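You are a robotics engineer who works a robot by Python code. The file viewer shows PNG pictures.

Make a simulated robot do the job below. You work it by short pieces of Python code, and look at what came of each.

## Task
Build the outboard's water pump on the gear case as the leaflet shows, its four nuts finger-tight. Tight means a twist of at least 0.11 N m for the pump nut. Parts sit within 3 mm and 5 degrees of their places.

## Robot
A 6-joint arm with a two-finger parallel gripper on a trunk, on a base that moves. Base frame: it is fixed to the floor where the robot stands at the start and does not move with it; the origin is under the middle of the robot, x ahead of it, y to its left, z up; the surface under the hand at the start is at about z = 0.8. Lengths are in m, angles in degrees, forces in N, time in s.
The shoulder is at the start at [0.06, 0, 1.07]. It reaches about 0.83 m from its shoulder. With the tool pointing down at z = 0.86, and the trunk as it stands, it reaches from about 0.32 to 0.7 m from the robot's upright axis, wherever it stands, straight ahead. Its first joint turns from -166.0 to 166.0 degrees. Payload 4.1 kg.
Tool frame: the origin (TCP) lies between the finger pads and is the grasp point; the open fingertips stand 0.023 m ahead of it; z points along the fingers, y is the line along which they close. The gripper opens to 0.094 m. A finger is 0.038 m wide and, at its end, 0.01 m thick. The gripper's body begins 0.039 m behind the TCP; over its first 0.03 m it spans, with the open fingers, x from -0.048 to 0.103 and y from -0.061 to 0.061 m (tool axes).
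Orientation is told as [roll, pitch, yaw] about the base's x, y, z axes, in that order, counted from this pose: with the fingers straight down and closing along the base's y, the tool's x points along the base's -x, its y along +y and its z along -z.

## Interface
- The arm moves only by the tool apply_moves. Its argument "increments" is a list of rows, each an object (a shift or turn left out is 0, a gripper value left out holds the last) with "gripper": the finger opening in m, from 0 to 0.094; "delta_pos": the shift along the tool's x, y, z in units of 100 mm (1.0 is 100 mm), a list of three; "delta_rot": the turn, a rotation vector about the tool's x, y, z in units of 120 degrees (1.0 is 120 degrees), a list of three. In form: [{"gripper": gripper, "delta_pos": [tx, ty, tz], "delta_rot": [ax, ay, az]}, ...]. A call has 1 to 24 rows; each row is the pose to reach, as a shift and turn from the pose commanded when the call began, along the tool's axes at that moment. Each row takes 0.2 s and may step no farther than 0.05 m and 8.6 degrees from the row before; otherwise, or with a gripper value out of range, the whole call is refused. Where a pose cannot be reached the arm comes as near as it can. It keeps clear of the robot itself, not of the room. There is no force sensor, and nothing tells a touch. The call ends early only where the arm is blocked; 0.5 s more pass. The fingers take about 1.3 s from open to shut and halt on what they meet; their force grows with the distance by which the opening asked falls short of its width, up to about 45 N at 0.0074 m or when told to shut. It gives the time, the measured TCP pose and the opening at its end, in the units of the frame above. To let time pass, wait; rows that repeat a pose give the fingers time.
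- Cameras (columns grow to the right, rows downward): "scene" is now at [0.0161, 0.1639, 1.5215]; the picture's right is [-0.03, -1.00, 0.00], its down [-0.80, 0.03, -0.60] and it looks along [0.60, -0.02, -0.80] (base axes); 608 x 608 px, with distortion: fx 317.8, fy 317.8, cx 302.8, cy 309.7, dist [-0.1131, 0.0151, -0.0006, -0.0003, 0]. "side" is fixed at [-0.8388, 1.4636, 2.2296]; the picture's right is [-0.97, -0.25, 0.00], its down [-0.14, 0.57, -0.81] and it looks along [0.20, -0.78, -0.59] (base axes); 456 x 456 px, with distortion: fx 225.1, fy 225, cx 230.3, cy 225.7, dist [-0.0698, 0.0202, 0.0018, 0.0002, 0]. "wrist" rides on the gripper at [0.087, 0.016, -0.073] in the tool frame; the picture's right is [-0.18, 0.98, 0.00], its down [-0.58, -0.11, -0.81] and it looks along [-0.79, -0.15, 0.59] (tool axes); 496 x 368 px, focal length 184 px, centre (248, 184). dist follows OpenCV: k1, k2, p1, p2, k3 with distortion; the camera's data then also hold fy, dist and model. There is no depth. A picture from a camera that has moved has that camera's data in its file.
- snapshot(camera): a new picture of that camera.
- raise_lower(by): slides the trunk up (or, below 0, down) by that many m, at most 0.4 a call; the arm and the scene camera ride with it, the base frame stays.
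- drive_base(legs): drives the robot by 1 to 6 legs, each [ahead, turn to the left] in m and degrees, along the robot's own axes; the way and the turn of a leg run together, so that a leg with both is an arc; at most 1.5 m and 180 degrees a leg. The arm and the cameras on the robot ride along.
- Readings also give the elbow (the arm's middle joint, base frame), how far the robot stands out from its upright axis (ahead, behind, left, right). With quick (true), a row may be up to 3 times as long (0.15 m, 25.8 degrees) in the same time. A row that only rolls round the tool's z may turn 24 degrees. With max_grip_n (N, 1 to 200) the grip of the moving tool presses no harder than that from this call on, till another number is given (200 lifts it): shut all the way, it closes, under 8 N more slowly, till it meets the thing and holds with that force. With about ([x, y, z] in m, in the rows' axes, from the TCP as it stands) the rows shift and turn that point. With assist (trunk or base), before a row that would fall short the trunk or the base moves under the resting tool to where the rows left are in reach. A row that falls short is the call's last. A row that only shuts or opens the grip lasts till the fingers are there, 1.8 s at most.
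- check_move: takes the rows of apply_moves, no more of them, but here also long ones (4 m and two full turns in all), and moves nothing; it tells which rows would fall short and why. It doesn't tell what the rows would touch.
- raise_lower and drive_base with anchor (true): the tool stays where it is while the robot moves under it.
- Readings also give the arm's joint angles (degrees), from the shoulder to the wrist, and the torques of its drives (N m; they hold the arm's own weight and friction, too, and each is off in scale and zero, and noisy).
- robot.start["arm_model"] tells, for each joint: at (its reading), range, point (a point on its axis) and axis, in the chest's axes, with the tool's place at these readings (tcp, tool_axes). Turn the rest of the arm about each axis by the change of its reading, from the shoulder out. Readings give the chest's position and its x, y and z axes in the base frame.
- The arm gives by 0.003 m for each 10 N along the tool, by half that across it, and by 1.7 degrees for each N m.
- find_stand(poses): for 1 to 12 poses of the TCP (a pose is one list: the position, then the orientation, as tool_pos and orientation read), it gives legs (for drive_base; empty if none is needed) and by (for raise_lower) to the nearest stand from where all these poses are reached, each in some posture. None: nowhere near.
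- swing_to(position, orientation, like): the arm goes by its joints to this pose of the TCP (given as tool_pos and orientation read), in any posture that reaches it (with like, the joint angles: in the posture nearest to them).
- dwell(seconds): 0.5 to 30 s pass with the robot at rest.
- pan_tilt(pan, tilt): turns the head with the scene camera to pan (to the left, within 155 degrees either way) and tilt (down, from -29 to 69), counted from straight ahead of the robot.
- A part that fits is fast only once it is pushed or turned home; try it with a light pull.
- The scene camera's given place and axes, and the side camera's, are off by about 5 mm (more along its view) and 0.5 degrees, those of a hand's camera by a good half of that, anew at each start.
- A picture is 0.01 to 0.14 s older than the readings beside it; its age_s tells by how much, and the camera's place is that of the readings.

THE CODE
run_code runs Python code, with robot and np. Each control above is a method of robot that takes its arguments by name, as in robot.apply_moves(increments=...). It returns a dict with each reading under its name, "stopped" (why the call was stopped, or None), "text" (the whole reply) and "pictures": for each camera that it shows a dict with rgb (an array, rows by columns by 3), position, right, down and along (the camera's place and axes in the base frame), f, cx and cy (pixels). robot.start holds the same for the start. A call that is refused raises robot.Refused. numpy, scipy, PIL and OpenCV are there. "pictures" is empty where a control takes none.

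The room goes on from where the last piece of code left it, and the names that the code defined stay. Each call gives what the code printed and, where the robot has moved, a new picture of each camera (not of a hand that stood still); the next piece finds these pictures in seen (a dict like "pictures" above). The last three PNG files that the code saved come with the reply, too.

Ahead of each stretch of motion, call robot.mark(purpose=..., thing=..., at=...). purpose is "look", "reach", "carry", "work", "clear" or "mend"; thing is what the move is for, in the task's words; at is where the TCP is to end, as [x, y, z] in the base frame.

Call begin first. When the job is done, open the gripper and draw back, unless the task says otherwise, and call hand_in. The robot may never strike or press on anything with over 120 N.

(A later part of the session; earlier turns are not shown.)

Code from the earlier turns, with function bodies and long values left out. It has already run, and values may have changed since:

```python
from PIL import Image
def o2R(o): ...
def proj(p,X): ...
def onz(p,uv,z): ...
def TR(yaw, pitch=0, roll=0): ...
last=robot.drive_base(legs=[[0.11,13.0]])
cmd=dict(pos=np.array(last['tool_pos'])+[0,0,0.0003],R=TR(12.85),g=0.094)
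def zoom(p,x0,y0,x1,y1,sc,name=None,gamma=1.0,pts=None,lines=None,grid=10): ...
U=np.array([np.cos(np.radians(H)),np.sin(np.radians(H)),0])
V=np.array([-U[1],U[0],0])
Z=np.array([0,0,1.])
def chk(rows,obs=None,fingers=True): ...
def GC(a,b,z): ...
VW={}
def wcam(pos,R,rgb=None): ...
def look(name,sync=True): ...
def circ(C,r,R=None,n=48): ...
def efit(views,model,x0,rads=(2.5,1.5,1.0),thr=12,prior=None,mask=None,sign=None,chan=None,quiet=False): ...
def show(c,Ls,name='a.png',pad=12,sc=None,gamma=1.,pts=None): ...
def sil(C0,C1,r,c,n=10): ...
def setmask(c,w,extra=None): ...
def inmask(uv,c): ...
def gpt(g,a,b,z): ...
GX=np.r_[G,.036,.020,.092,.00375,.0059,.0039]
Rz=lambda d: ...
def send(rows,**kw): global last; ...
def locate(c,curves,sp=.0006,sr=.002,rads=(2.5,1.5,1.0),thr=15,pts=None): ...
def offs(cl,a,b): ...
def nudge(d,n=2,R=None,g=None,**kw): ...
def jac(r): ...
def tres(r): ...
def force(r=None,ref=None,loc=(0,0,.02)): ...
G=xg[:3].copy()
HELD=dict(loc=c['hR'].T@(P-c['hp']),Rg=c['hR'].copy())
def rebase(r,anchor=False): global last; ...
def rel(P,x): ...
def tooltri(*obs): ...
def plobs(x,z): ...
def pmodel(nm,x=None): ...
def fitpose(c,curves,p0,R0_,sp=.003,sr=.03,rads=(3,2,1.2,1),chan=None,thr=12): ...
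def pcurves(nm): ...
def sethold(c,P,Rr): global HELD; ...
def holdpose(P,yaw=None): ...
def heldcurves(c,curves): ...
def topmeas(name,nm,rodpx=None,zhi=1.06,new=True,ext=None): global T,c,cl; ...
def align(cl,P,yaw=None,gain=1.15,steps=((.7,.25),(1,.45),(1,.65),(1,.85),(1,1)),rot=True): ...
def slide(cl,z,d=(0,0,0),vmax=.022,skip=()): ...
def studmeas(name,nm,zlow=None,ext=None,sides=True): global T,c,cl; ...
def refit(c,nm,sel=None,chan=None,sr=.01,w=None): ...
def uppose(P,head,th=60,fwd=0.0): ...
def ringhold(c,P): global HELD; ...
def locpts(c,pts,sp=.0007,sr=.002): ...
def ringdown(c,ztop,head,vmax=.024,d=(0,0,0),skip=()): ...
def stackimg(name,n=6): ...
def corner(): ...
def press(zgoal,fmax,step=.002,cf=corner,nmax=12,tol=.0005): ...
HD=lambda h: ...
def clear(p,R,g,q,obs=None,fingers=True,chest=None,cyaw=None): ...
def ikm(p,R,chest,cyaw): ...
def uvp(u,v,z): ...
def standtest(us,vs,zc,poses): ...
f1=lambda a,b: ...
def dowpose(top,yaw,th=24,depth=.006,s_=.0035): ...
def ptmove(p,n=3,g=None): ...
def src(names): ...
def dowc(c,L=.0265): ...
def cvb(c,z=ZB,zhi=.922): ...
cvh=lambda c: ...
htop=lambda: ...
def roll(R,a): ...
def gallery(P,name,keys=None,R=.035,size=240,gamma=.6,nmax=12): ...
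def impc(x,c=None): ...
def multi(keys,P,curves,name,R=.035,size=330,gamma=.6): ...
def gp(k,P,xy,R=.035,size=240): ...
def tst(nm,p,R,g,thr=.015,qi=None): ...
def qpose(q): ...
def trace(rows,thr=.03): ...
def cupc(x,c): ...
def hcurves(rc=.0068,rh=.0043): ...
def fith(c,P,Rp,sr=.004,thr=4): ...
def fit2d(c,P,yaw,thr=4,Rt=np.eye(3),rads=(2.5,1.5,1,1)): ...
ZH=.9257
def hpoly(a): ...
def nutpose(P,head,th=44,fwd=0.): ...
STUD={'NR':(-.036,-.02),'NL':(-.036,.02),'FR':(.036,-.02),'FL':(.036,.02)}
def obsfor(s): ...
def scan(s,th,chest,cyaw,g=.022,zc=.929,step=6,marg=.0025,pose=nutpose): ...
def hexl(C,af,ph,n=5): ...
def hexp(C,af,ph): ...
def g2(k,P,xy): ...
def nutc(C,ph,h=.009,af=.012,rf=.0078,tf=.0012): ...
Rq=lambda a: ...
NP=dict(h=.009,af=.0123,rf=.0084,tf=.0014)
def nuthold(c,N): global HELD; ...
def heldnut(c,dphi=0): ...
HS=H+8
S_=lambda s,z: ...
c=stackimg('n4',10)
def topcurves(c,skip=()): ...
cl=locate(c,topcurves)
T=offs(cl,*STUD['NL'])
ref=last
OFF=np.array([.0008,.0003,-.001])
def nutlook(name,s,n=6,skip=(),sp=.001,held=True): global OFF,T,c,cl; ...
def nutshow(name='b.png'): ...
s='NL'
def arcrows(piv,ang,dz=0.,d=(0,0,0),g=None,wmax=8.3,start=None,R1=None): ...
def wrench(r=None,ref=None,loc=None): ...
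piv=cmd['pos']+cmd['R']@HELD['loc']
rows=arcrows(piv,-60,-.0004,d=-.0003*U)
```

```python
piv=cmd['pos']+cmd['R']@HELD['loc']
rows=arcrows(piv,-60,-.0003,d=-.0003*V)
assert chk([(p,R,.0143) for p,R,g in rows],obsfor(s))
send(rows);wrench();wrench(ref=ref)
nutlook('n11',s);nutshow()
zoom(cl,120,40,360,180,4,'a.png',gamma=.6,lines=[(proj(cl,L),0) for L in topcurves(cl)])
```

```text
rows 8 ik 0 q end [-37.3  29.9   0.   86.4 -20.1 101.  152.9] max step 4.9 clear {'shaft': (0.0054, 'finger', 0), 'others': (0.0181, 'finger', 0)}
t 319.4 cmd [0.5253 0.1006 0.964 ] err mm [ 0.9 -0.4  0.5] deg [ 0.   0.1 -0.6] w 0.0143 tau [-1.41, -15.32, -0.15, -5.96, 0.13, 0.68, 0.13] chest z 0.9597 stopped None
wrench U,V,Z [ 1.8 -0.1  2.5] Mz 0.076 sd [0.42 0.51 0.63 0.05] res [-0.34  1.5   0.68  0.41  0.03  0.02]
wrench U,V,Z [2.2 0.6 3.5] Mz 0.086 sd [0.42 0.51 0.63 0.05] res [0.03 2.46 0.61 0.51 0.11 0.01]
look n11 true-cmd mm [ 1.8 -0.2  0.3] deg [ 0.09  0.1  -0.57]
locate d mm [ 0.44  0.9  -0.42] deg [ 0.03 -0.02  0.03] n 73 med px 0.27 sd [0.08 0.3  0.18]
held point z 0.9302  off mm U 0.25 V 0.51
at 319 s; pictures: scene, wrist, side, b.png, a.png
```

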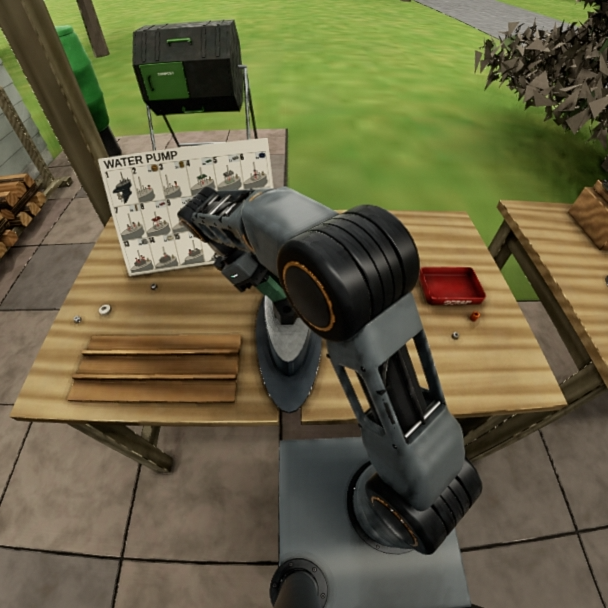

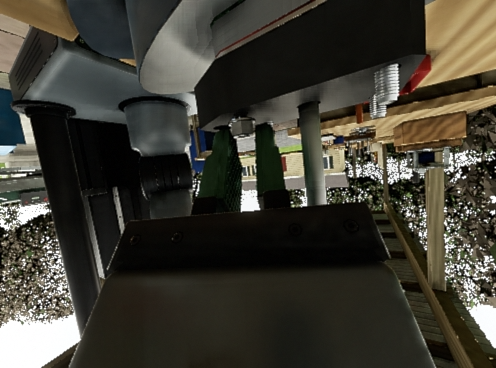

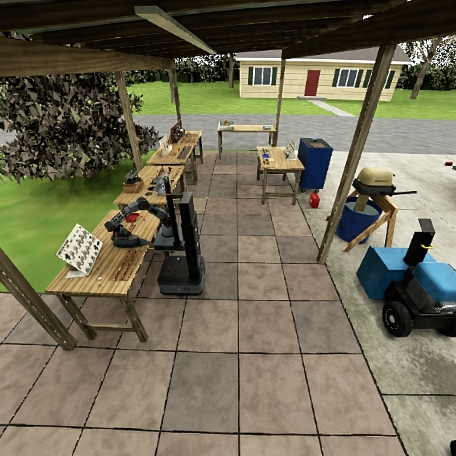

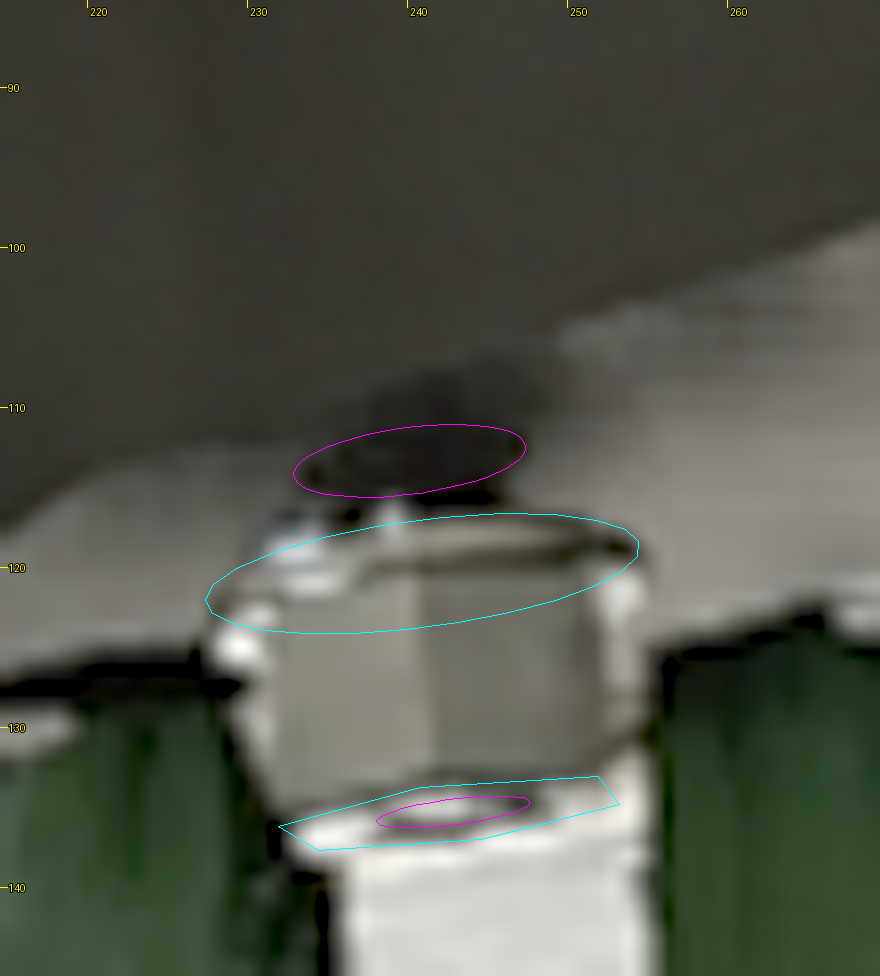

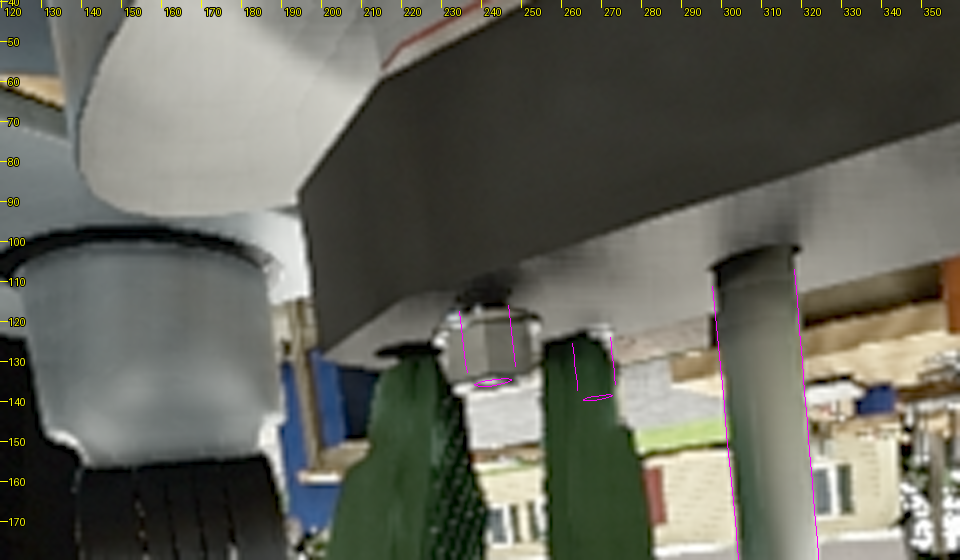

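```python
piv=cmd['pos']+cmd['R']@HELD['loc']
NS=dict(s='NL',piv=piv+.0001*U+.0001*V+.001*Z,h0=HS,th=42.,ang=120)
def npose(head,th,piv,up=.0032,fwd=-.001): return nutpose(np.array(piv)+up*Z,head,th,fwd)
def curhead(): return np.degrees(np.arctan2(cmd['R'][1,1],cmd['R'][0,1]))-90
def backrows(ang,th1,piv,g=.0215,wmax=8.2,back=.003,lift=0.):
    h=curhead();R=cmd['R'];th0=np.degrees(np.arccos(-R[2,2]));Rerr=R@TR(h,th0).T
    n=int(np.ceil(abs(ang)/wmax+.6));w=np.ones(n);w[0]=w[-1]=.7;t=np.cumsum(w)/w.sum();rows=[]
    d0=cmd['pos']-npose(h,th0,piv)[0]
    for a in t:
        b=np.sin(np.pi*a)**.7 if a<1-1e-9 else 0.
        p,R=npose(h+ang*a,th0+(th1-th0)*min(1,a*2),piv,up=.0032+lift*b,fwd=-.001-back*b);rows.append((p+d0*max(0,1-a*4),R,g))
    return rows
rows=backrows(120,46,NS['piv']);assert chk(rows,obsfor(s))
send([(cmd['pos'].copy(),cmd['R'].copy(),.0215)]+rows);wrench()
def setloc():
    global HELD
    R=cmd['R'];HELD=dict(loc=R.T@(NS['piv']-cmd['pos']),Rrel=R.T@Rz(curhead()))
setloc();OFF=np.array([.0009,-.0002,-.0008])
nutlook('n12',s);nutshow()
```

```text
rows 16 ik 0 q end [-38.2  -6.    0.  135.5 -68.7  23.4  89.7] max step 7.4 clear {'shaft': (0.0048, 'finger', 15), 'others': (0.0118, 'finger', 15)}
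t 323.7 cmd [0.521  0.0968 0.9648] err mm [1.5 0.4 0.3] deg [ 0.3  0.2 -0.3] w 0.0222 tau [-1.86, -7.47, 0.02, -7.68, -0.26, 0.04, 0.06] chest z 0.9596 stopped None
wrench U,V,Z [ 1.6 -0.1 -1.5] Mz -0.063 sd [1.11 0.68 0.92 0.05] res [-0.8  -0.05 -0.51 -0.    0.02 -0.05]
look n12 true-cmd mm [1.4 0.4 0.2] deg [ 0.28  0.23 -0.22]
locate d mm [-0.42  0.2   0.96] deg [ 0.01 -0.01 -0.05] n 39 med px 0.25 sd [0.82 0.15 0.2 ]
held point z 0.9325  off mm U -1.23 V -0.11
at 324 s; pictures: scene, wrist, side, b.png
```

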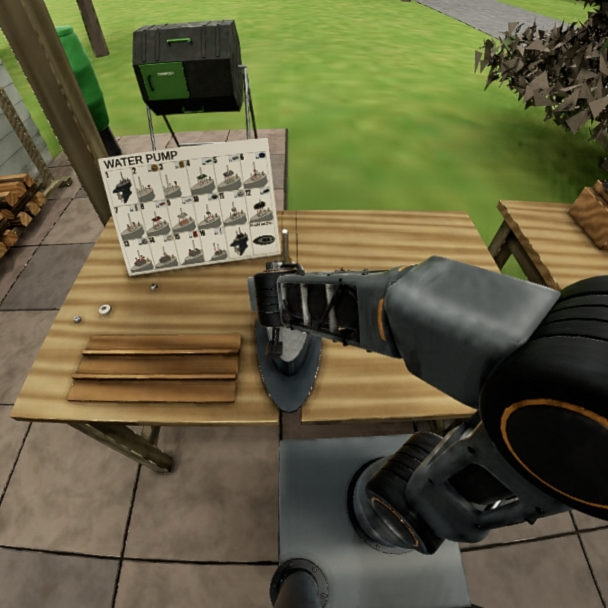

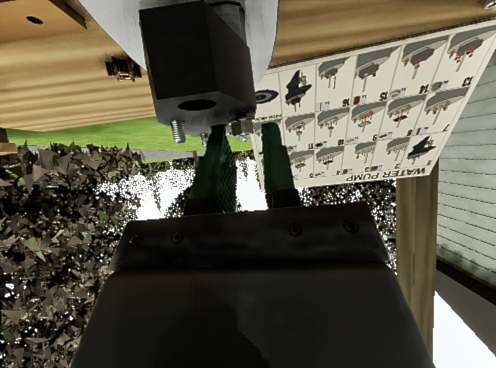

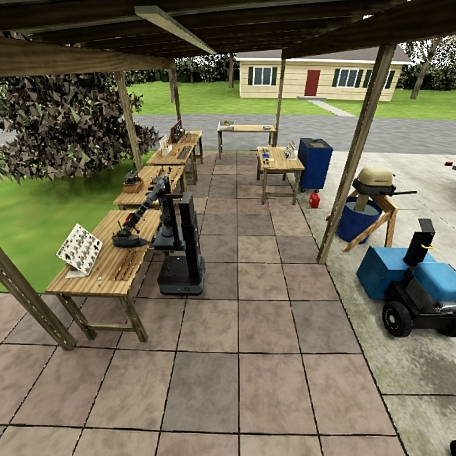

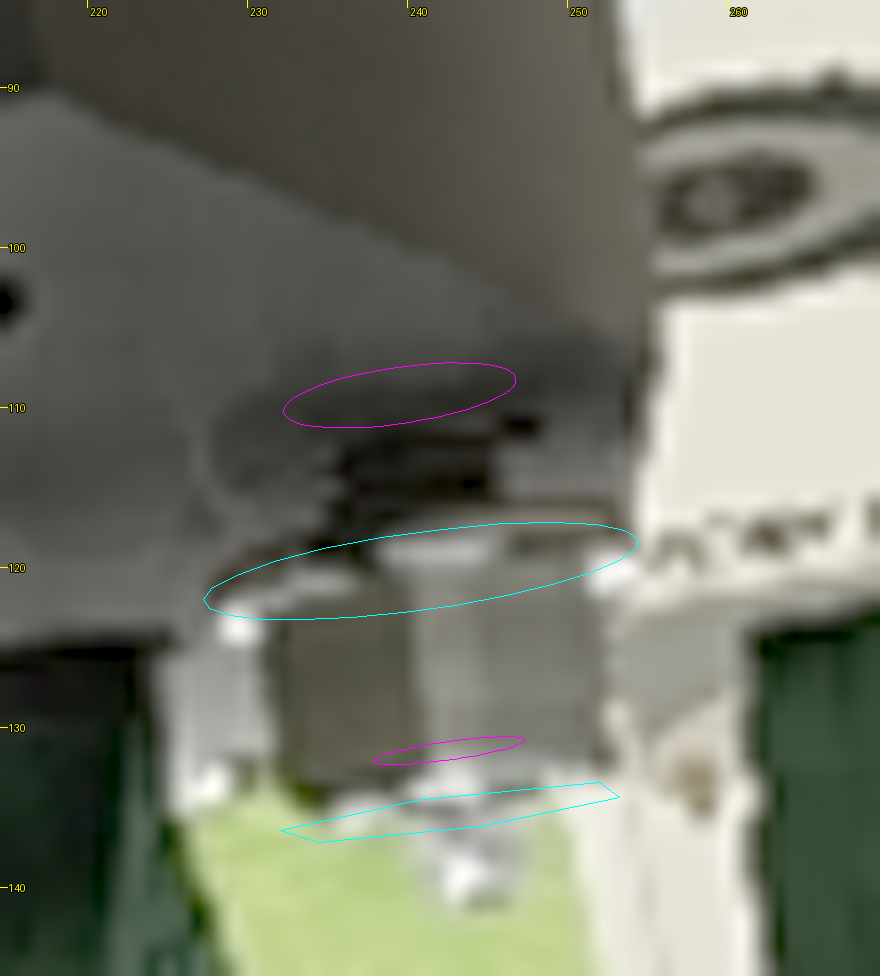

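```python
def hverts(x,z):
    da,db,dy,at,an,wn=x[:6];g=np.array([*GC(da,db,0)[:2],G[2]+dy])
    return [gpt(g,a,b,z) for a,b in[(.0473,-.025),(.0473,.025),(.043,.0293),(at,.0293),(an,wn),(an,-wn),(at,-.0293),(.043,-.0293)]],g
def hedges(x,c,n=12):
    Vt,g=hverts(x,x[8]);Vb,_=hverts(x,x[8]-.030);L=[];cp=np.array(c['position']);vis=[]
    for k in range(8):
        a,b=Vt[k],Vt[(k+1)%8];e=b-a;nr=np.array([e[1],-e[0],0]);vis.append((cp-a)@nr>0)
        if np.linalg.norm(e)>.01:
            L.append(np.linspace(a,b,n+2)[1:-1])
            if vis[-1] and k in(0,2,6): L.append(np.linspace(Vb[k],Vb[(k+1)%8],n+2)[1:-1])
            if vis[-1] and k==4: L.append(np.linspace(Vb[k],Vb[(k+1)%8],n+2)[1:-1])
    for k in range(8):
        if vis[k]!=vis[k-1]: L.append(np.linspace(Vt[k],Vb[k],n+2)[1:-1])
    return L+[circ(gpt(g,x[6],0,x[8]),x[7],n=24)]
cn4=locate(VW['n4']['cal'],topcurves)
print([rel(onz(cn4,p,ZH),G) for p in[(152.3,87),(251.7,74),(149.5,44),(191,60.3),(210.6,60)]])
HX=np.array([0,0,0,-.047,-.0795,.012,-.0635,.0086,ZH])
vs=[cn4]+[VW[k]['cl'] for k in('n9','n10','n11')]
HX=efit(vs,hedges,HX,rads=(4,3,2,1.2),thr=8,mask=inmask,prior=[.001,.001,.01,.004,.004,.004,.002,.001,.0004])
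for i,k in enumerate((0,2,3)): show(vs[k],hedges(HX,vs[k]),'abc'[i]+'.png',gamma=.6,sc=4)
```

```text
locate d mm [-0.08 -0.58 -0.64] deg [-0.04 -0.04 -0.01] n 72 med px 0.19 sd [0.36 0.12 0.14]
[array([-0.044 , -0.0281]), array([-0.0428,  0.0295]), array([-0.078 , -0.0112]), array([-0.0638,  0.0007]), array([-0.0619,  0.0095])]
fit [-0.00031, 0.00016, -0.00837, -0.04177, -0.0782, 0.01206, -0.06309, 0.00892, 0.92608] n 368 med px 0.25 sd mm [0.04 0.07 1.24 0.13 0.06 0.08 0.09 0.05 0.03]
show a.png origin 127 0 sc 4
show b.png origin 141 40 sc 4
show c.png origin 182 0 sc 4
at 324 s; pictures: a.png, b.png, c.png
```

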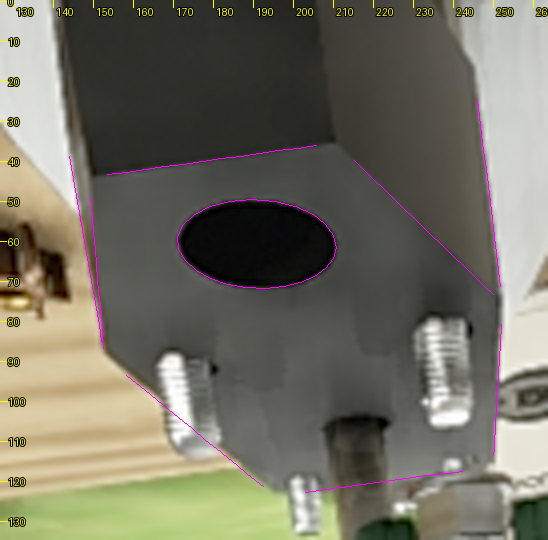

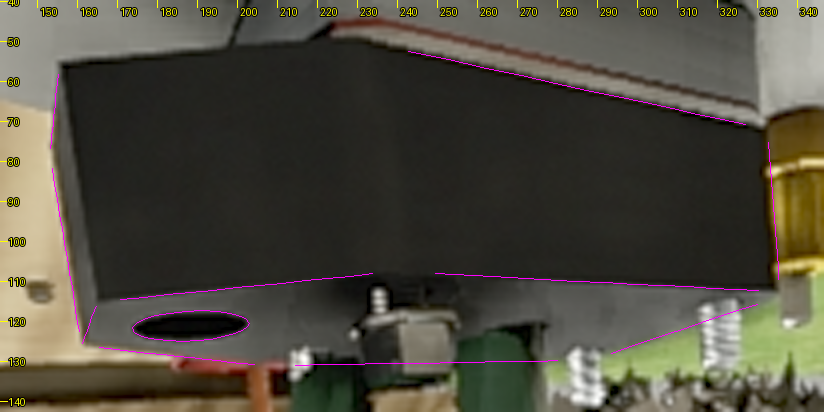

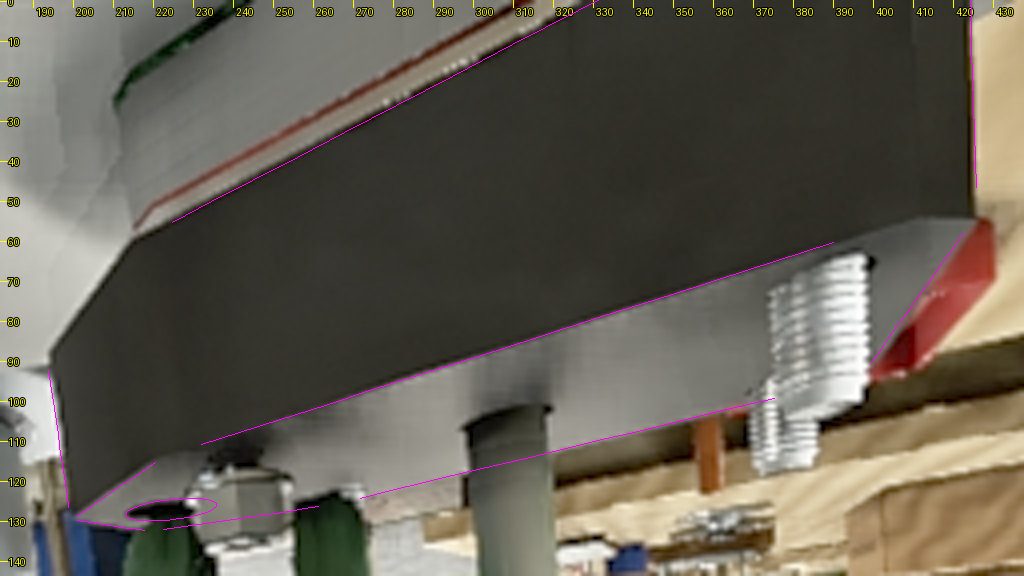

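```python
ZH=.926;HX[8]=ZH
def allcurves(c): return hedges(HX,c)+sil(GC(0,0,ZH+.003),GC(0,0,1.06),GX[7],c,20)
def nutat(s,z,ph): 
    C=S_(s,z);return [hexp(C+NP['h']*Z,NP['af'],ph),hexp(C+NP['tf']*Z,NP['af'],ph),circ(C,NP['rf'],n=24),circ(C+NP['tf']*Z,NP['rf'],n=24)]
def nutlook(name,s,n=6,sp=.0012,new=True,z=None):
    global c,cl,T,OFF
    if new: c=look(name,sync=False);c=stackimg(name,n)
    else: c=VW[name]['cal']
    cm=VW[name]['cmd']
    c=dict(wcam((cm['pos']+OFF+c['hp'])/2,c['hR'],c['rgb']));setmask(c,VW[name]['r']['gripper_width'],[np.vstack(heldnut(c))])
    cl=locate(c,allcurves,sp=sp,thr=8,rads=(4,2.5,1.5,1));T=offs(cl,*STUD[s]);OFF=cl['hp']-cm['pos'];VW[name]['cl']=cl;print('OFF mm',(OFF*1000).round(1))
def nutshow(z=None,name='b.png'):
    ph=np.radians(curhead());z=T[2] if z is None else z
    I1=zoom(cl,218,100,266,144,11,None,gamma=.55,lines=[(proj(cl,L),1) for L in nutat(s,z,ph)[:1]+nutat(s,z,ph)[2:3]]+[(proj(cl,circ(S_(s,zz),r)),0) for zz,r in((.939,.003),(ZH,.0045))])
    I2=zoom(cl,218,100,266,144,11,None,gamma=.55);I=Image.new('RGB',(I1.width*2,I1.height));I.paste(I1,(0,0));I.paste(I2,(I1.width,0));I.save(name)
nutlook('n12',s,new=False);nutshow(.9302)
show(cl,hedges(HX,cl),'a.png',gamma=.6,sc=6)
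```

```text
locate d mm [ 0.17 -0.13 -1.3 ] deg [-0.   -0.09  0.02] n 87 med px 0.14 sd [0.24 0.09 0.09]
held point z 0.9311  off mm U -0.65 V -0.25
OFF mm [ 1.2  0.2 -0.9]
show a.png origin 131 0 sc 6
at 324 s; pictures: b.png, a.png
```

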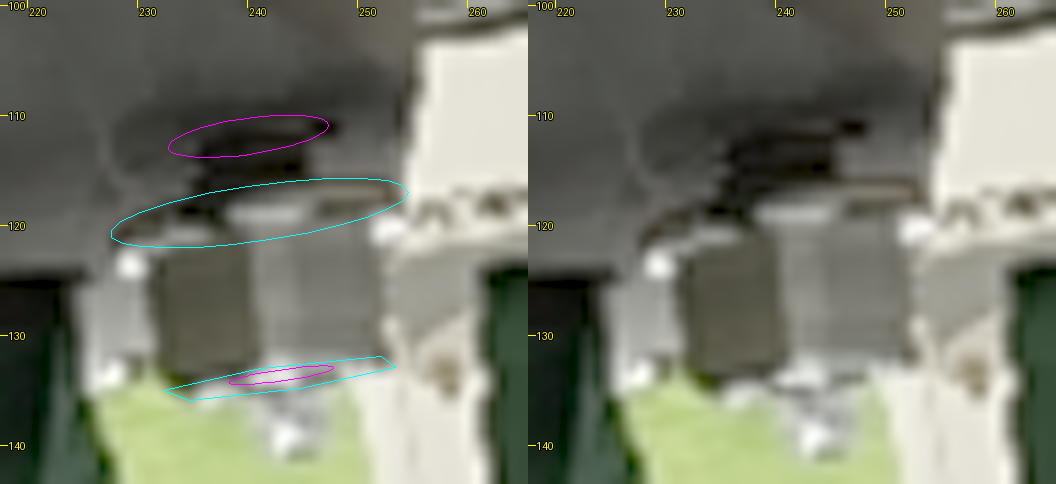

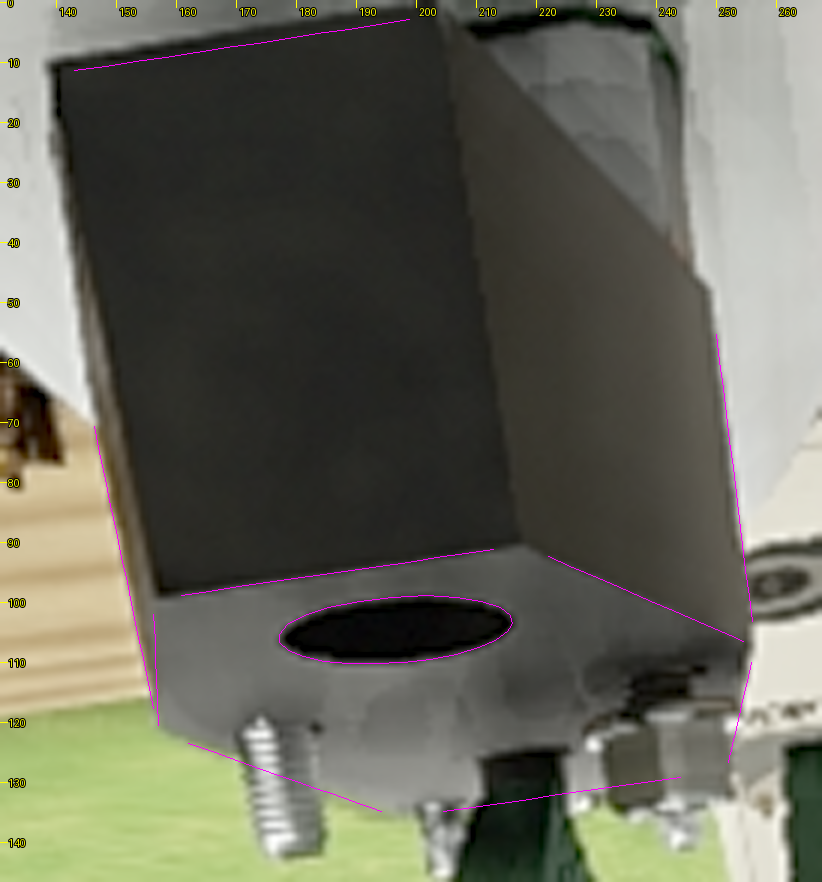

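```python
def stroke(ang=120,dz=-.0005,N=15,close=True):
    piv=cmd['pos']+cmd['R']@HELD['loc']
    rows=arcrows(piv,-ang,dz,g=0);assert chk([(p,R,.0145) for p,R,g in rows],obsfor(s))
    send(([(cmd['pos'].copy(),cmd['R'].copy(),0)] if close else [])+rows,max_grip_n=N);NS['piv']=NS['piv']+dz*Z
    return wrench()
def back(ang=120,th=46,dz=0.,g=.0215):
    NS['piv']=NS['piv']+dz*Z
    rows=backrows(ang,th,NS['piv'],g=g);assert chk(rows,obsfor(s))
    send([(cmd['pos'].copy(),cmd['R'].copy(),g)]+rows);setloc()
stroke()
c=look('n13',sync=False);zoom(c,218,100,266,144,11,'a.png',gamma=.55)
back()
nutlook('n14',s);nutshow(.9297)
```

```text
rows 16 ik 0 q end [-37.8  32.1   0.   84.3 -21.4 104.6 152.9] max step 7.4 clear {'shaft': (0.0066, 'finger', 8), 'others': (0.0154, 'finger', 0)}
t 328.5 cmd [0.5258 0.1026 0.9643] err mm [ 1.1  3.2 -0.3] deg [ 0.4 -0.1 -0.3] w 0.0124 tau [-0.95, -15.86, 0.08, -5.65, -0.2, 0.87, 0.08] chest z 0.9597 stopped None
wrench U,V,Z [1.8 1.8 2.2] Mz -0.019 sd [0.43 0.54 0.61 0.05] res [ 0.12  1.44  0.96  0.09  0.19 -0.03]
look n13 true-cmd mm [ 1.5  2.3 -0. ] deg [ 0.35 -0.07 -0.3 ]
rows 16 ik 0 q end [-38.2  -6.    0.  135.5 -69.   23.4  89.9] max step 7.5 clear {'shaft': (0.0047, 'finger', 15), 'others': (0.0118, 'finger', 15)}
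t 332.7 cmd [0.521  0.0968 0.9643] err mm [-0.6 -0.2 -0.6] deg [ 0.1 -0.3 -0.2] w 0.0212 tau [-1.1, -8.15, -0.01, -7.13, -0.28, 0.0, 0.06] chest z 0.9596 stopped None
look n14 true-cmd mm [-0.6 -0.6  0.1] deg [ 0.17 -0.22 -0.21]
locate d mm [ 1.28 -0.07 -0.97] deg [ 0.08 -0.05  0.03] n 84 med px 0.22 sd [0.17 0.1  0.09]
held point z 0.9302  off mm U -0.17 V -0.85
OFF mm [ 1.6 -0.3 -1.4]
at 333 s; pictures: scene, wrist, side, a.png, b.png
```

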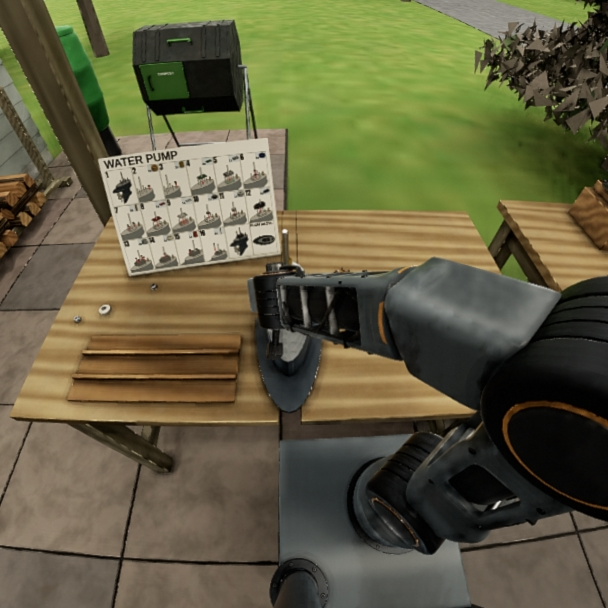

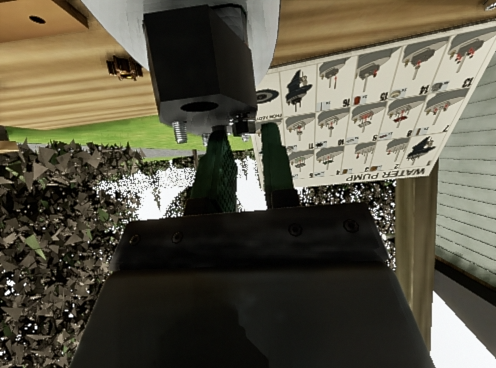

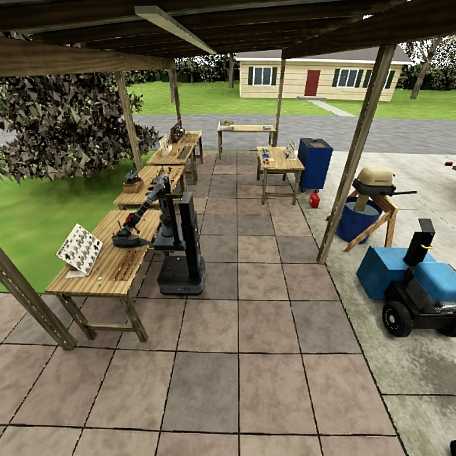

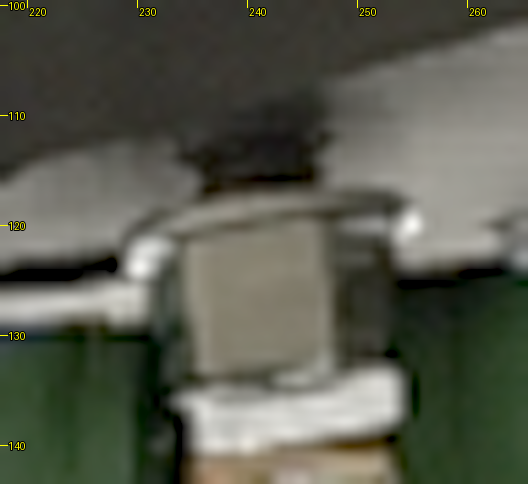

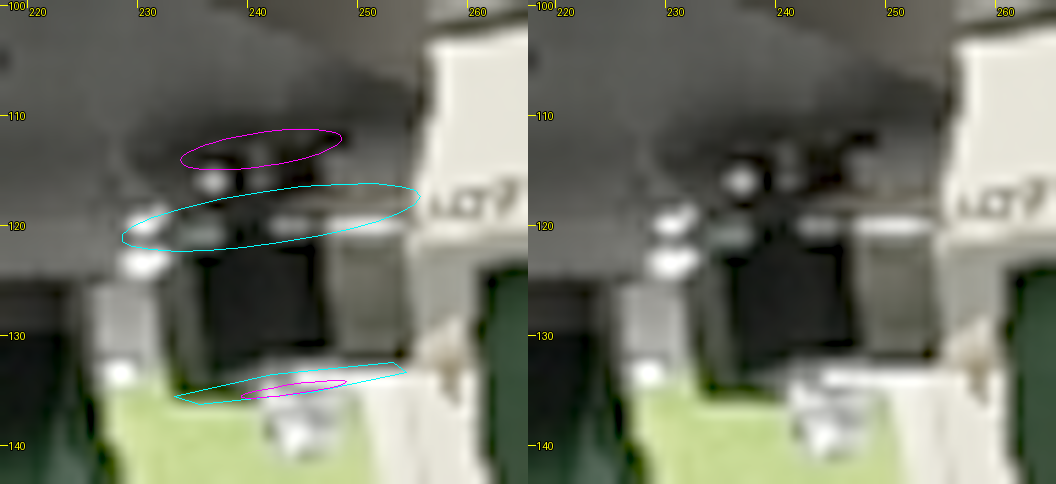

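```python
def strip(ims,name):
    I=Image.new('RGB',(sum(i.width for i in ims),ims[0].height));x=0
    for i in ims: I.paste(i,(x,0));x+=i.width
    I.save(name)
NS['piv']=NS['piv']+.0004*V
ims=[]
for k in range(2):
    stroke(dz=-.0005);c=look('n15_%d'%k,sync=False);ims.append(zoom(c,222,104,262,142,7,None,gamma=.55))
    back();nutlook('n16_%d'%k,s);ims.append(zoom(cl,222,104,262,142,7,None,gamma=.55))
strip(ims,'a.png');nutshow(.9287)
```

```text
rows 16 ik 0 q end [-37.8  32.2   0.   84.3 -21.4 104.5 152.9] max step 7.3 clear {'shaft': (0.0065, 'finger', 8), 'others': (0.0153, 'finger', 0)}
t 337.6 cmd [0.5258 0.1026 0.9638] err mm [ 0.1  1.7 -0.2] deg [ 0.3  0.2 -0.3] w 0.0123 tau [-0.09, -16.64, -0.13, -6.33, -0.63, 1.01, 0.07] chest z 0.9597 stopped None
wrench U,V,Z [0.4 2.9 0.2] Mz -0.066 sd [0.43 0.54 0.61 0.05] res [ 0.98  0.64  0.28 -0.34  0.33 -0.04]
look n15_0 true-cmd mm [ 1.   1.5 -0.3] deg [ 0.39  0.2  -0.24]
rows 16 ik 0 q end [-38.3  -5.9   0.  135.5 -69.2  23.4  90.2] max step 7.5 clear {'shaft': (0.0048, 'finger', 15), 'others': (0.0122, 'finger', 15)}
t 341.9 cmd [0.5209 0.0972 0.9638] err mm [-0.7  1.7  1.4] deg [-0.1 -0.  -0.1] w 0.0211 tau [-1.63, -8.02, -0.06, -7.23, -0.31, 0.14, 0.15] chest z 0.9596 stopped None
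look n16_0 true-cmd mm [-0.2  1.6  1.2] deg [-0.04  0.02 -0.15]
locate d mm [-1.24  0.25 -0.34] deg [-0.03 -0.08 -0.03] n 88 med px 0.15 sd [0.21 0.09 0.09]
held point z 0.9306  off mm U -2.12 V 1.02
OFF mm [-0.5  0.9 -0.4]
rows 16 ik 0 q end [-37.8  32.2   0.   84.3 -21.4 104.5 153. ] max step 7.3 clear {'shaft': (0.0067, 'finger', 8), 'others': (0.0157, 'finger', 0)}
t 346.8 cmd [0.5257 0.103  0.9633] err mm [0.9 1.1 0.4] deg [ 0.   0.1 -0.4] w 0.0123 tau [-1.54, -17.11, 0.07, -6.08, 0.01, 1.0, 0.15] chest z 0.9596 stopped None
wrench U,V,Z [ 2.1 -0.   0.1] Mz 0.105 sd [0.43 0.54 0.61 0.05] res [-0.47  0.21  0.52  0.3   0.32  0.04]
look n15_1 true-cmd mm [1.7 1.  0.4] deg [ 0.05  0.07 -0.41]
rows 16 ik 0 q end [-38.3  -5.8   0.  135.6 -69.4  23.4  90.4] max step 7.5 clear {'shaft': (0.0048, 'finger', 15), 'others': (0.0122, 'finger', 14)}
t 351.1 cmd [0.5209 0.0972 0.9633] err mm [ 0.6  1.4 -1.9] deg [ 0.4 -0.1 -0.2] w 0.0215 tau [-1.29, -7.23, 0.0, -7.59, -0.24, 0.12, 0.07] chest z 0.9596 stopped None
look n16_1 true-cmd mm [ 0.8  1.6 -1.3] deg [ 0.34 -0.05 -0.17]
locate d mm [ 1.18  0.47 -1.71] deg [ 0.06 -0.19 -0.  ] n 90 med px 0.21 sd [0.17 0.09 0.09]
held point z 0.9280  off mm U 0.01 V 1.64
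OFF mm [ 1.3  1.7 -2.6]
at 351 s; pictures: scene, wrist, side, a.png, b.png
```

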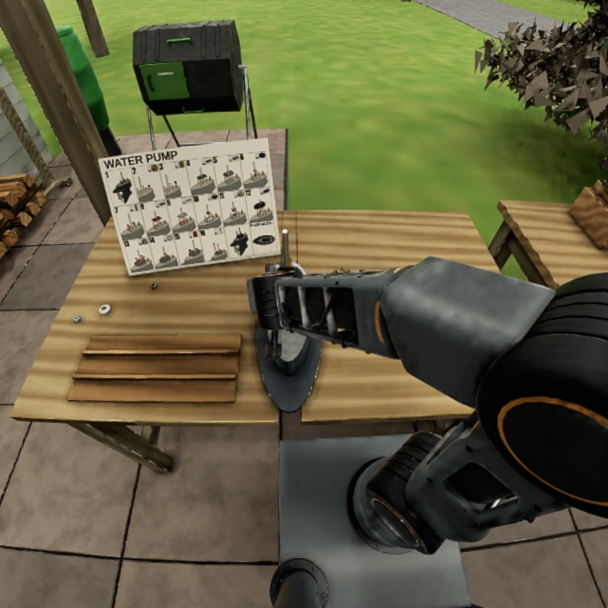

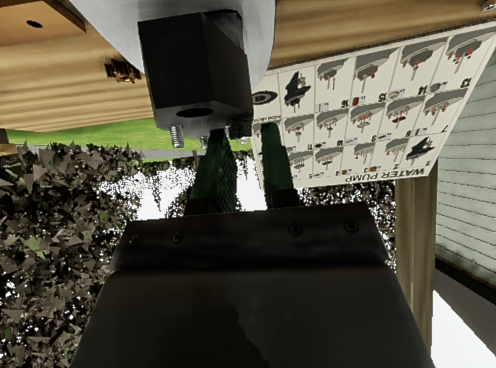

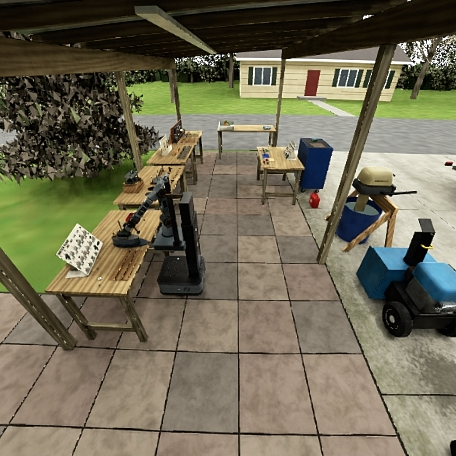

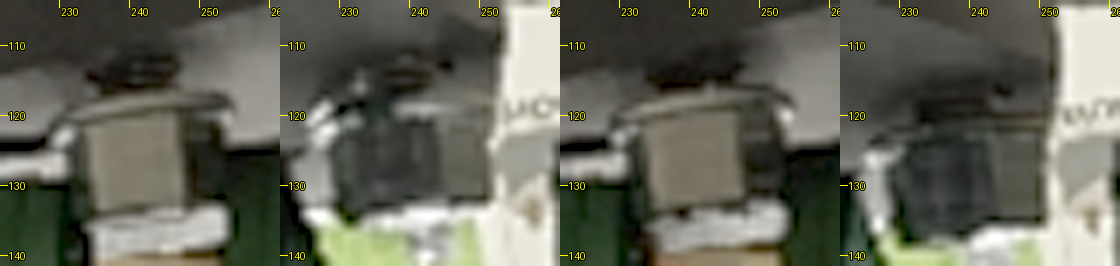

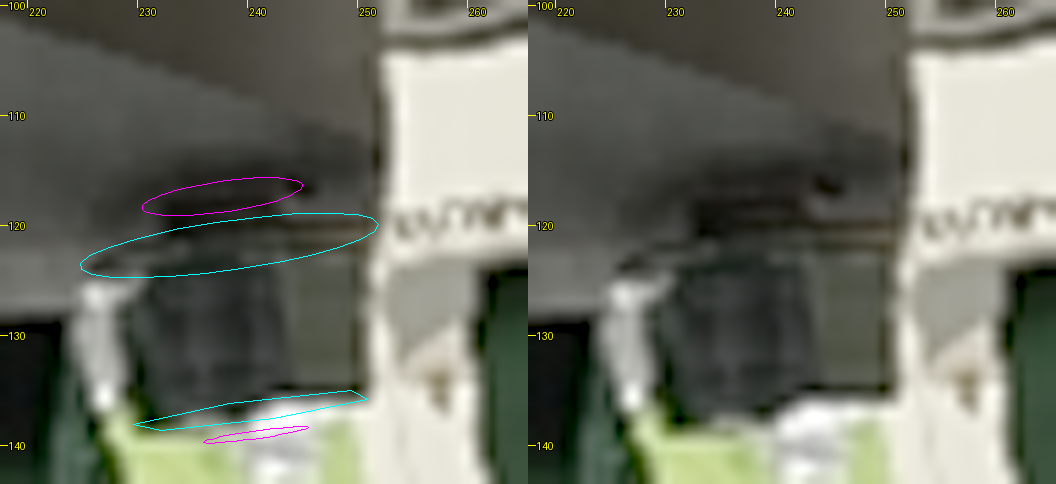

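```python
NS['piv']=NS['piv']-.0005*V
ims=[]
for k in range(4):
    W=stroke(dz=-.00045);c=look('n17_%d'%k,sync=False);ims.append(zoom(c,222,104,262,142,7,None,gamma=.55))
    if last['gripper_width']>.0132 or W[3]>.22: print('resistance');break
    back()
else:
    nutlook('n18',s);nutshow(.9268)
strip(ims,'a.png')
```

```text
rows 16 ik 0 q end [-37.8  32.3   0.   84.3 -21.4 104.4 153. ] max step 7.4 clear {'shaft': (0.0067, 'finger', 8), 'others': (0.0156, 'finger', 0)}
t 355.9 cmd [0.5257 0.103  0.9629] err mm [ 1.3  0.5 -1.1] deg [ 0.2 -0.  -0.3] w 0.0121 tau [-1.8, -17.05, -0.08, -6.27, -0.38, 0.59, 0.18] chest z 0.9597 stopped None
wrench U,V,Z [-0.2 -0.6  0.3] Mz 0.049 sd [0.43 0.54 0.61 0.05] res [-0.73  0.24  0.32 -0.09 -0.09  0.07]
look n17_0 true-cmd mm [ 1.1  0.4 -1. ] deg [ 0.19 -0.06 -0.28]
rows 16 ik 0 q end [-38.2  -5.8   0.  135.6 -69.6  23.2  90.6] max step 7.4 clear {'shaft': (0.0046, 'finger', 15), 'others': (0.0117, 'finger', 14)}
t 360.0 cmd [0.521  0.0967 0.9629] err mm [ 0.5  2.4 -0.7] deg [ 0.2  0.1 -0.2] w 0.0217 tau [-1.58, -8.14, 0.2, -7.29, -0.25, 0.14, 0.14] chest z 0.9596 stopped None
rows 16 ik 0 q end [-37.8  32.2   0.   84.4 -21.4 104.3 153. ] max step 7.4 clear {'shaft': (0.0065, 'finger', 8), 'others': (0.015, 'finger', 1)}
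t 364.9 cmd [0.5258 0.1025 0.9624] err mm [ 1.2  1.2 -0. ] deg [-0.1 -0.2 -0.1] w 0.0123 tau [-2.61, -15.46, 0.05, -6.57, 0.36, 0.36, 0.04] chest z 0.9597 stopped None
wrench U,V,Z [ 1.4 -2.9  2.7] Mz -0.036 sd [0.43 0.54 0.61 0.05] res [-1.54  1.85  0.02  0.65 -0.33 -0.07]
look n17_1 true-cmd mm [1.8 1.  0.2] deg [-0.11 -0.14 -0.14]
rows 16 ik 0 q end [-38.2  -5.7   0.  135.6 -69.8  23.3  90.8] max step 7.4 clear {'shaft': (0.0047, 'finger', 15), 'others': (0.0117, 'finger', 14)}
t 369.1 cmd [0.521  0.0967 0.9624] err mm [-0.7  0.2 -0.3] deg [ 0.3 -0.1  0.1] w 0.0216 tau [-1.19, -8.09, 0.1, -7.24, -0.25, 0.09, 0.15] chest z 0.9596 stopped None
rows 16 ik 0 q end [-37.8  32.3   0.   84.5 -21.4 104.3 153. ] max step 7.4 clear {'shaft': (0.0065, 'finger', 8), 'others': (0.0149, 'finger', 2)}
t 373.9 cmd [0.5258 0.1025 0.962 ] err mm [1.1 0.2 0.4] deg [-0.4  0.3 -0.2] w 0.0124 tau [-2.48, -15.55, 0.18, -6.33, 0.37, 0.21, 0.05] chest z 0.9597 stopped None
wrench U,V,Z [ 1.1 -2.9  3.4] Mz -0.031 sd [0.43 0.54 0.61 0.05] res [-1.41  1.82  0.26  0.66 -0.48 -0.06]
look n17_2 true-cmd mm [2.3 0.9 0.5] deg [-0.35  0.3  -0.21]
rows 16 ik 0 q end [-38.3  -5.7   0.  135.7 -70.   23.2  91. ] max step 7.4 clear {'shaft': (0.0047, 'finger', 15), 'others': (0.0116, 'finger', 14)}
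t 378.2 cmd [0.521  0.0967 0.962 ] err mm [1.1 2.3 0.4] deg [-0.1 -0.3 -0.2] w 0.0215 tau [-1.52, -7.41, -0.04, -7.1, -0.44, 0.18, 0.12] chest z 0.9596 stopped None
rows 16 ik 0 q end [-37.8  32.3   0.   84.5 -21.4 104.2 153. ] max step 7.3 clear {'shaft': (0.0065, 'finger', 8), 'others': (0.0148, 'finger', 2)}
t 382.7 cmd [0.5258 0.1025 0.9615] err mm [1.6 1.3 0.6] deg [ 0.1  0.3 -0.1] w 0.0123 tau [0.01, -15.71, 0.14, -6.9, -0.64, -0.05, 0.18] chest z 0.9597 stopped None
wrench U,V,Z [-3.4  0.7  3.2] Mz 0.018 sd [0.43 0.54 0.61 0.05] res [ 1.08  1.65 -0.31 -0.35 -0.73  0.07]
look n17_3 true-cmd mm [ 1.8  0.7 -0.3] deg [ 0.05  0.26 -0.07]
rows 16 ik 0 q end [-38.1  -5.5   0.  135.7 -70.2  23.1  91.2] max step 7.4 clear {'shaft': (0.0047, 'finger', 15), 'others': (0.0116, 'finger', 14)}
t 386.7 cmd [0.521  0.0967 0.9615] err mm [ 2.2  1.7 -0.3] deg [ 0.3  0.1 -0. ] w 0.0212 tau [-1.16, -8.21, 0.02, -6.96, -0.25, 0.0, 0.08] chest z 0.9596 stopped None
look n18 true-cmd mm [ 1.7  1.7 -0.3] deg [ 0.23  0.11 -0.06]
locate d mm [ 1.23 -0.59 -0.33] deg [ 0.04 -0.21 -0.  ] n 86 med px 0.2 sd [0.17 0.1  0.09]
held point z 0.9270  off mm U 1.16 V 0.19
OFF mm [ 2.7  1.1 -1.8]
at 387 s; pictures: scene, wrist, side, b.png, a.png
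```

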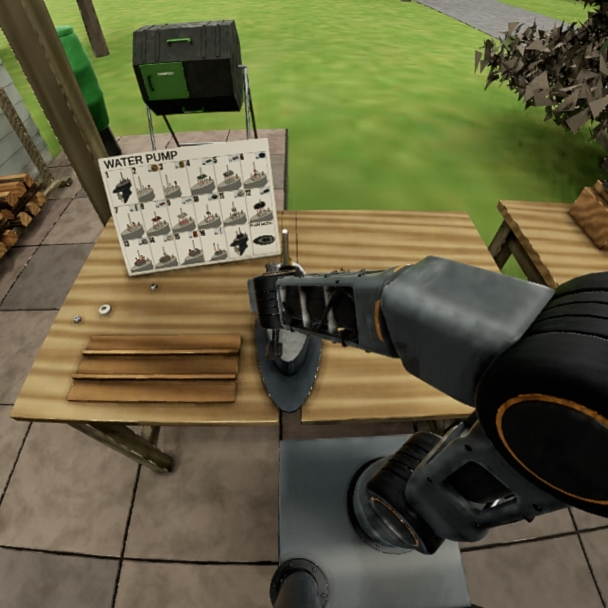

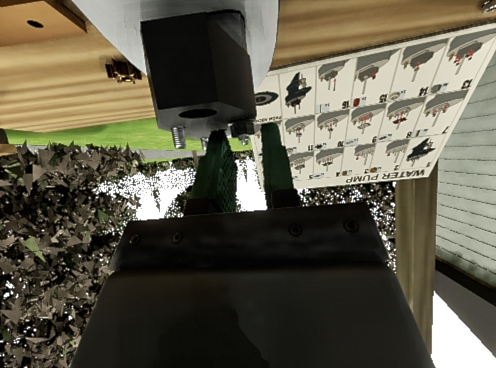

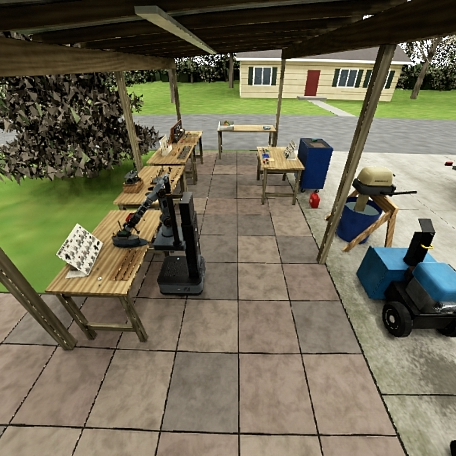

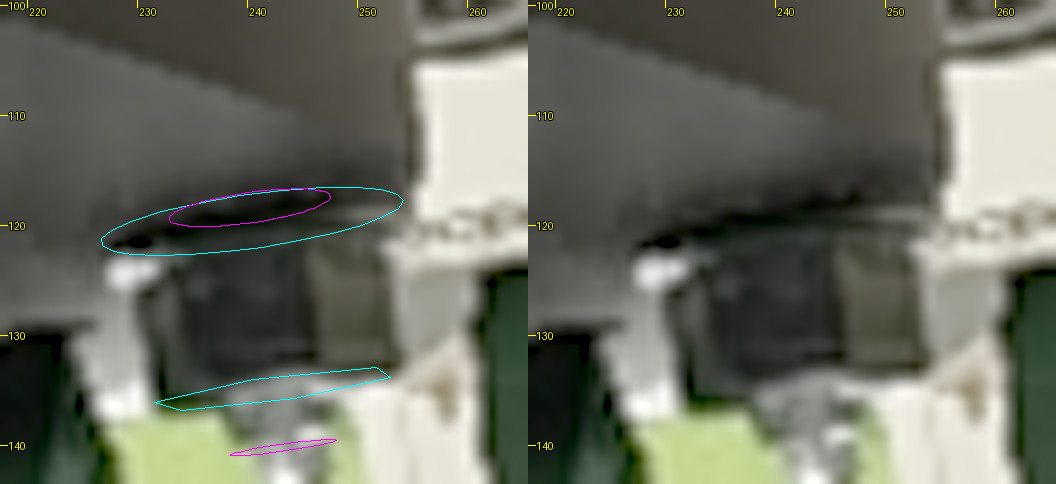

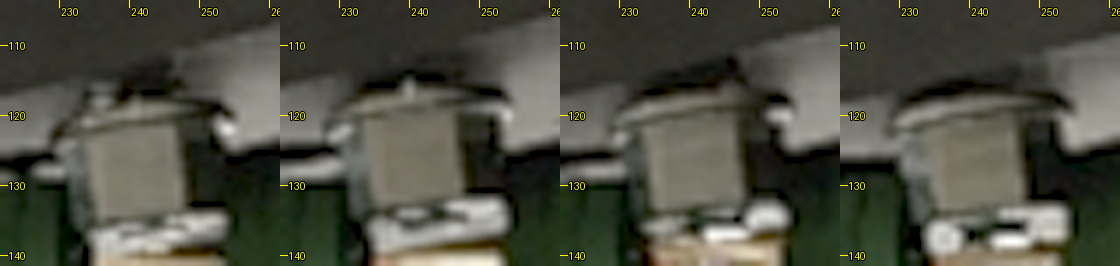

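```python
def seat(ang=120,step=30,N=15,lim=.2):
    done=0;first=True
    while done<ang-1e-6:
        W=stroke(step,dz=-.00044*step/120,N=N,close=first);first=False;done+=step
        if last['gripper_width']>.0130 or W[3]>lim: print('resistance after',done);return done
    return None
W=stroke(dz=-.00044)
if last['gripper_width']<.013 and W[3]<.2:
    back();r=seat()
c=look('n19',sync=False);c=stackimg('n19');zoom(c,218,100,266,144,14,'a.png',gamma=.55)
```

```text
rows 16 ik 0 q end [-37.8  32.3   0.   84.5 -21.4 104.2 153.1] max step 7.3 clear {'shaft': (0.0065, 'finger', 8), 'others': (0.0146, 'finger', 2)}
t 391.5 cmd [0.5258 0.1025 0.9611] err mm [ 1.2  1.8 -1.3] deg [ 0.   0.1 -0.5] w 0.0126 tau [-1.38, -17.59, -0.26, -6.42, -0.63, 0.47, 0.16] chest z 0.9597 stopped None
wrench U,V,Z [-1.4 -0.1 -0.1] Mz -0.013 sd [0.43 0.54 0.61 0.05] res [-0.31 -0.27  0.16 -0.34 -0.22  0.05]
rows 16 ik 0 q end [-38.2  -5.6   0.  135.8 -70.4  23.1  91.4] max step 7.4 clear {'shaft': (0.0047, 'finger', 15), 'others': (0.0116, 'finger', 13)}
t 395.8 cmd [0.521  0.0967 0.9611] err mm [ 3.  -0.1 -0.7] deg [ 0.4  0.1 -0.1] w 0.0218 tau [-1.11, -8.27, -0.09, -7.14, -0.41, 0.02, 0.17] chest z 0.9596 stopped None
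rows 5 ik 0 q end [-46.2   3.5   0.  125.8 -60.8  50.3 109.9] max step 6.4 clear {'shaft': (0.0067, 'finger', 0), 'others': (0.0145, 'finger', 3)}
t 398.2 cmd [0.5208 0.0989 0.961 ] err mm [ 2.1  0.5 -0.4] deg [ 0.   0.2 -0.2] w 0.0125 tau [-1.88, -9.68, 0.07, -7.26, -0.5, 0.03, 0.21] chest z 0.9597 stopped None
wrench U,V,Z [ 0.2 -1.9 -0.2] Mz 0.085 sd [0.78 0.42 0.73 0.05] res [-0.82  0.19 -0.44 -0.   -0.25  0.1 ]
rows 5 ik 0 q end [-47.3  14.4   0.  111.6 -48.1  72.  123.2] max step 5.2 clear {'shaft': (0.0078, 'finger', 4), 'others': (0.0146, 'finger', 0)}
t 399.6 cmd [0.5217 0.101  0.9609] err mm [ 2.3  0.7 -0.3] deg [-0.2  0.2 -0.6] w 0.0125 tau [-2.16, -12.39, 0.04, -6.98, -0.28, 0.32, 0.1] chest z 0.9597 stopped None
wrench U,V,Z [ 1.6 -1.9 -0.2] Mz -0.005 sd [0.55 0.42 0.63 0.05] res [-1.1   0.46 -0.36  0.27 -0.11 -0.01]
rows 5 ik 0 q end [-43.8  24.6   0.   96.8 -35.3  90.2 136.7] max step 4.3 clear {'shaft': (0.0065, 'finger', 1), 'others': (0.0172, 'finger', 0)}
t 401.0 cmd [0.5236 0.1023 0.9608] err mm [ 0.8  0.5 -0.1] deg [ 0.   0.2 -0.6] w 0.0125 tau [-1.09, -15.01, 0.01, -7.18, -0.62, 0.2, 0.18] chest z 0.9597 stopped None
wrench U,V,Z [-1.9 -1.1  0.5] Mz 0.045 sd [0.44 0.49 0.6  0.05] res [-0.02  0.45 -0.62 -0.15 -0.37  0.07]
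rows 5 ik 0 q end [-37.8  32.4   0.   84.5 -21.4 104.1 153.1] max step 3.9 clear {'shaft': (0.0121, 'rail', 4), 'others': (0.0182, 'finger', 4)}
t 402.3 cmd [0.5258 0.1025 0.9607] err mm [ 1.1  0.  -1.6] deg [-0.3  0.2 -0.6] w 0.0125 tau [-1.99, -16.76, -0.14, -7.77, -0.11, -0.04, 0.16] chest z 0.9597 stopped None
wrench U,V,Z [-2.5 -3.8  0.8] Mz 0.045 sd [0.43 0.54 0.61 0.05] res [-0.92  0.6  -1.2   0.18 -0.73  0.05]
look n19 true-cmd mm [ 1.1 -0.  -1.2] deg [-0.32  0.16 -0.53]
at 402 s; pictures: scene, wrist, side, a.png
```

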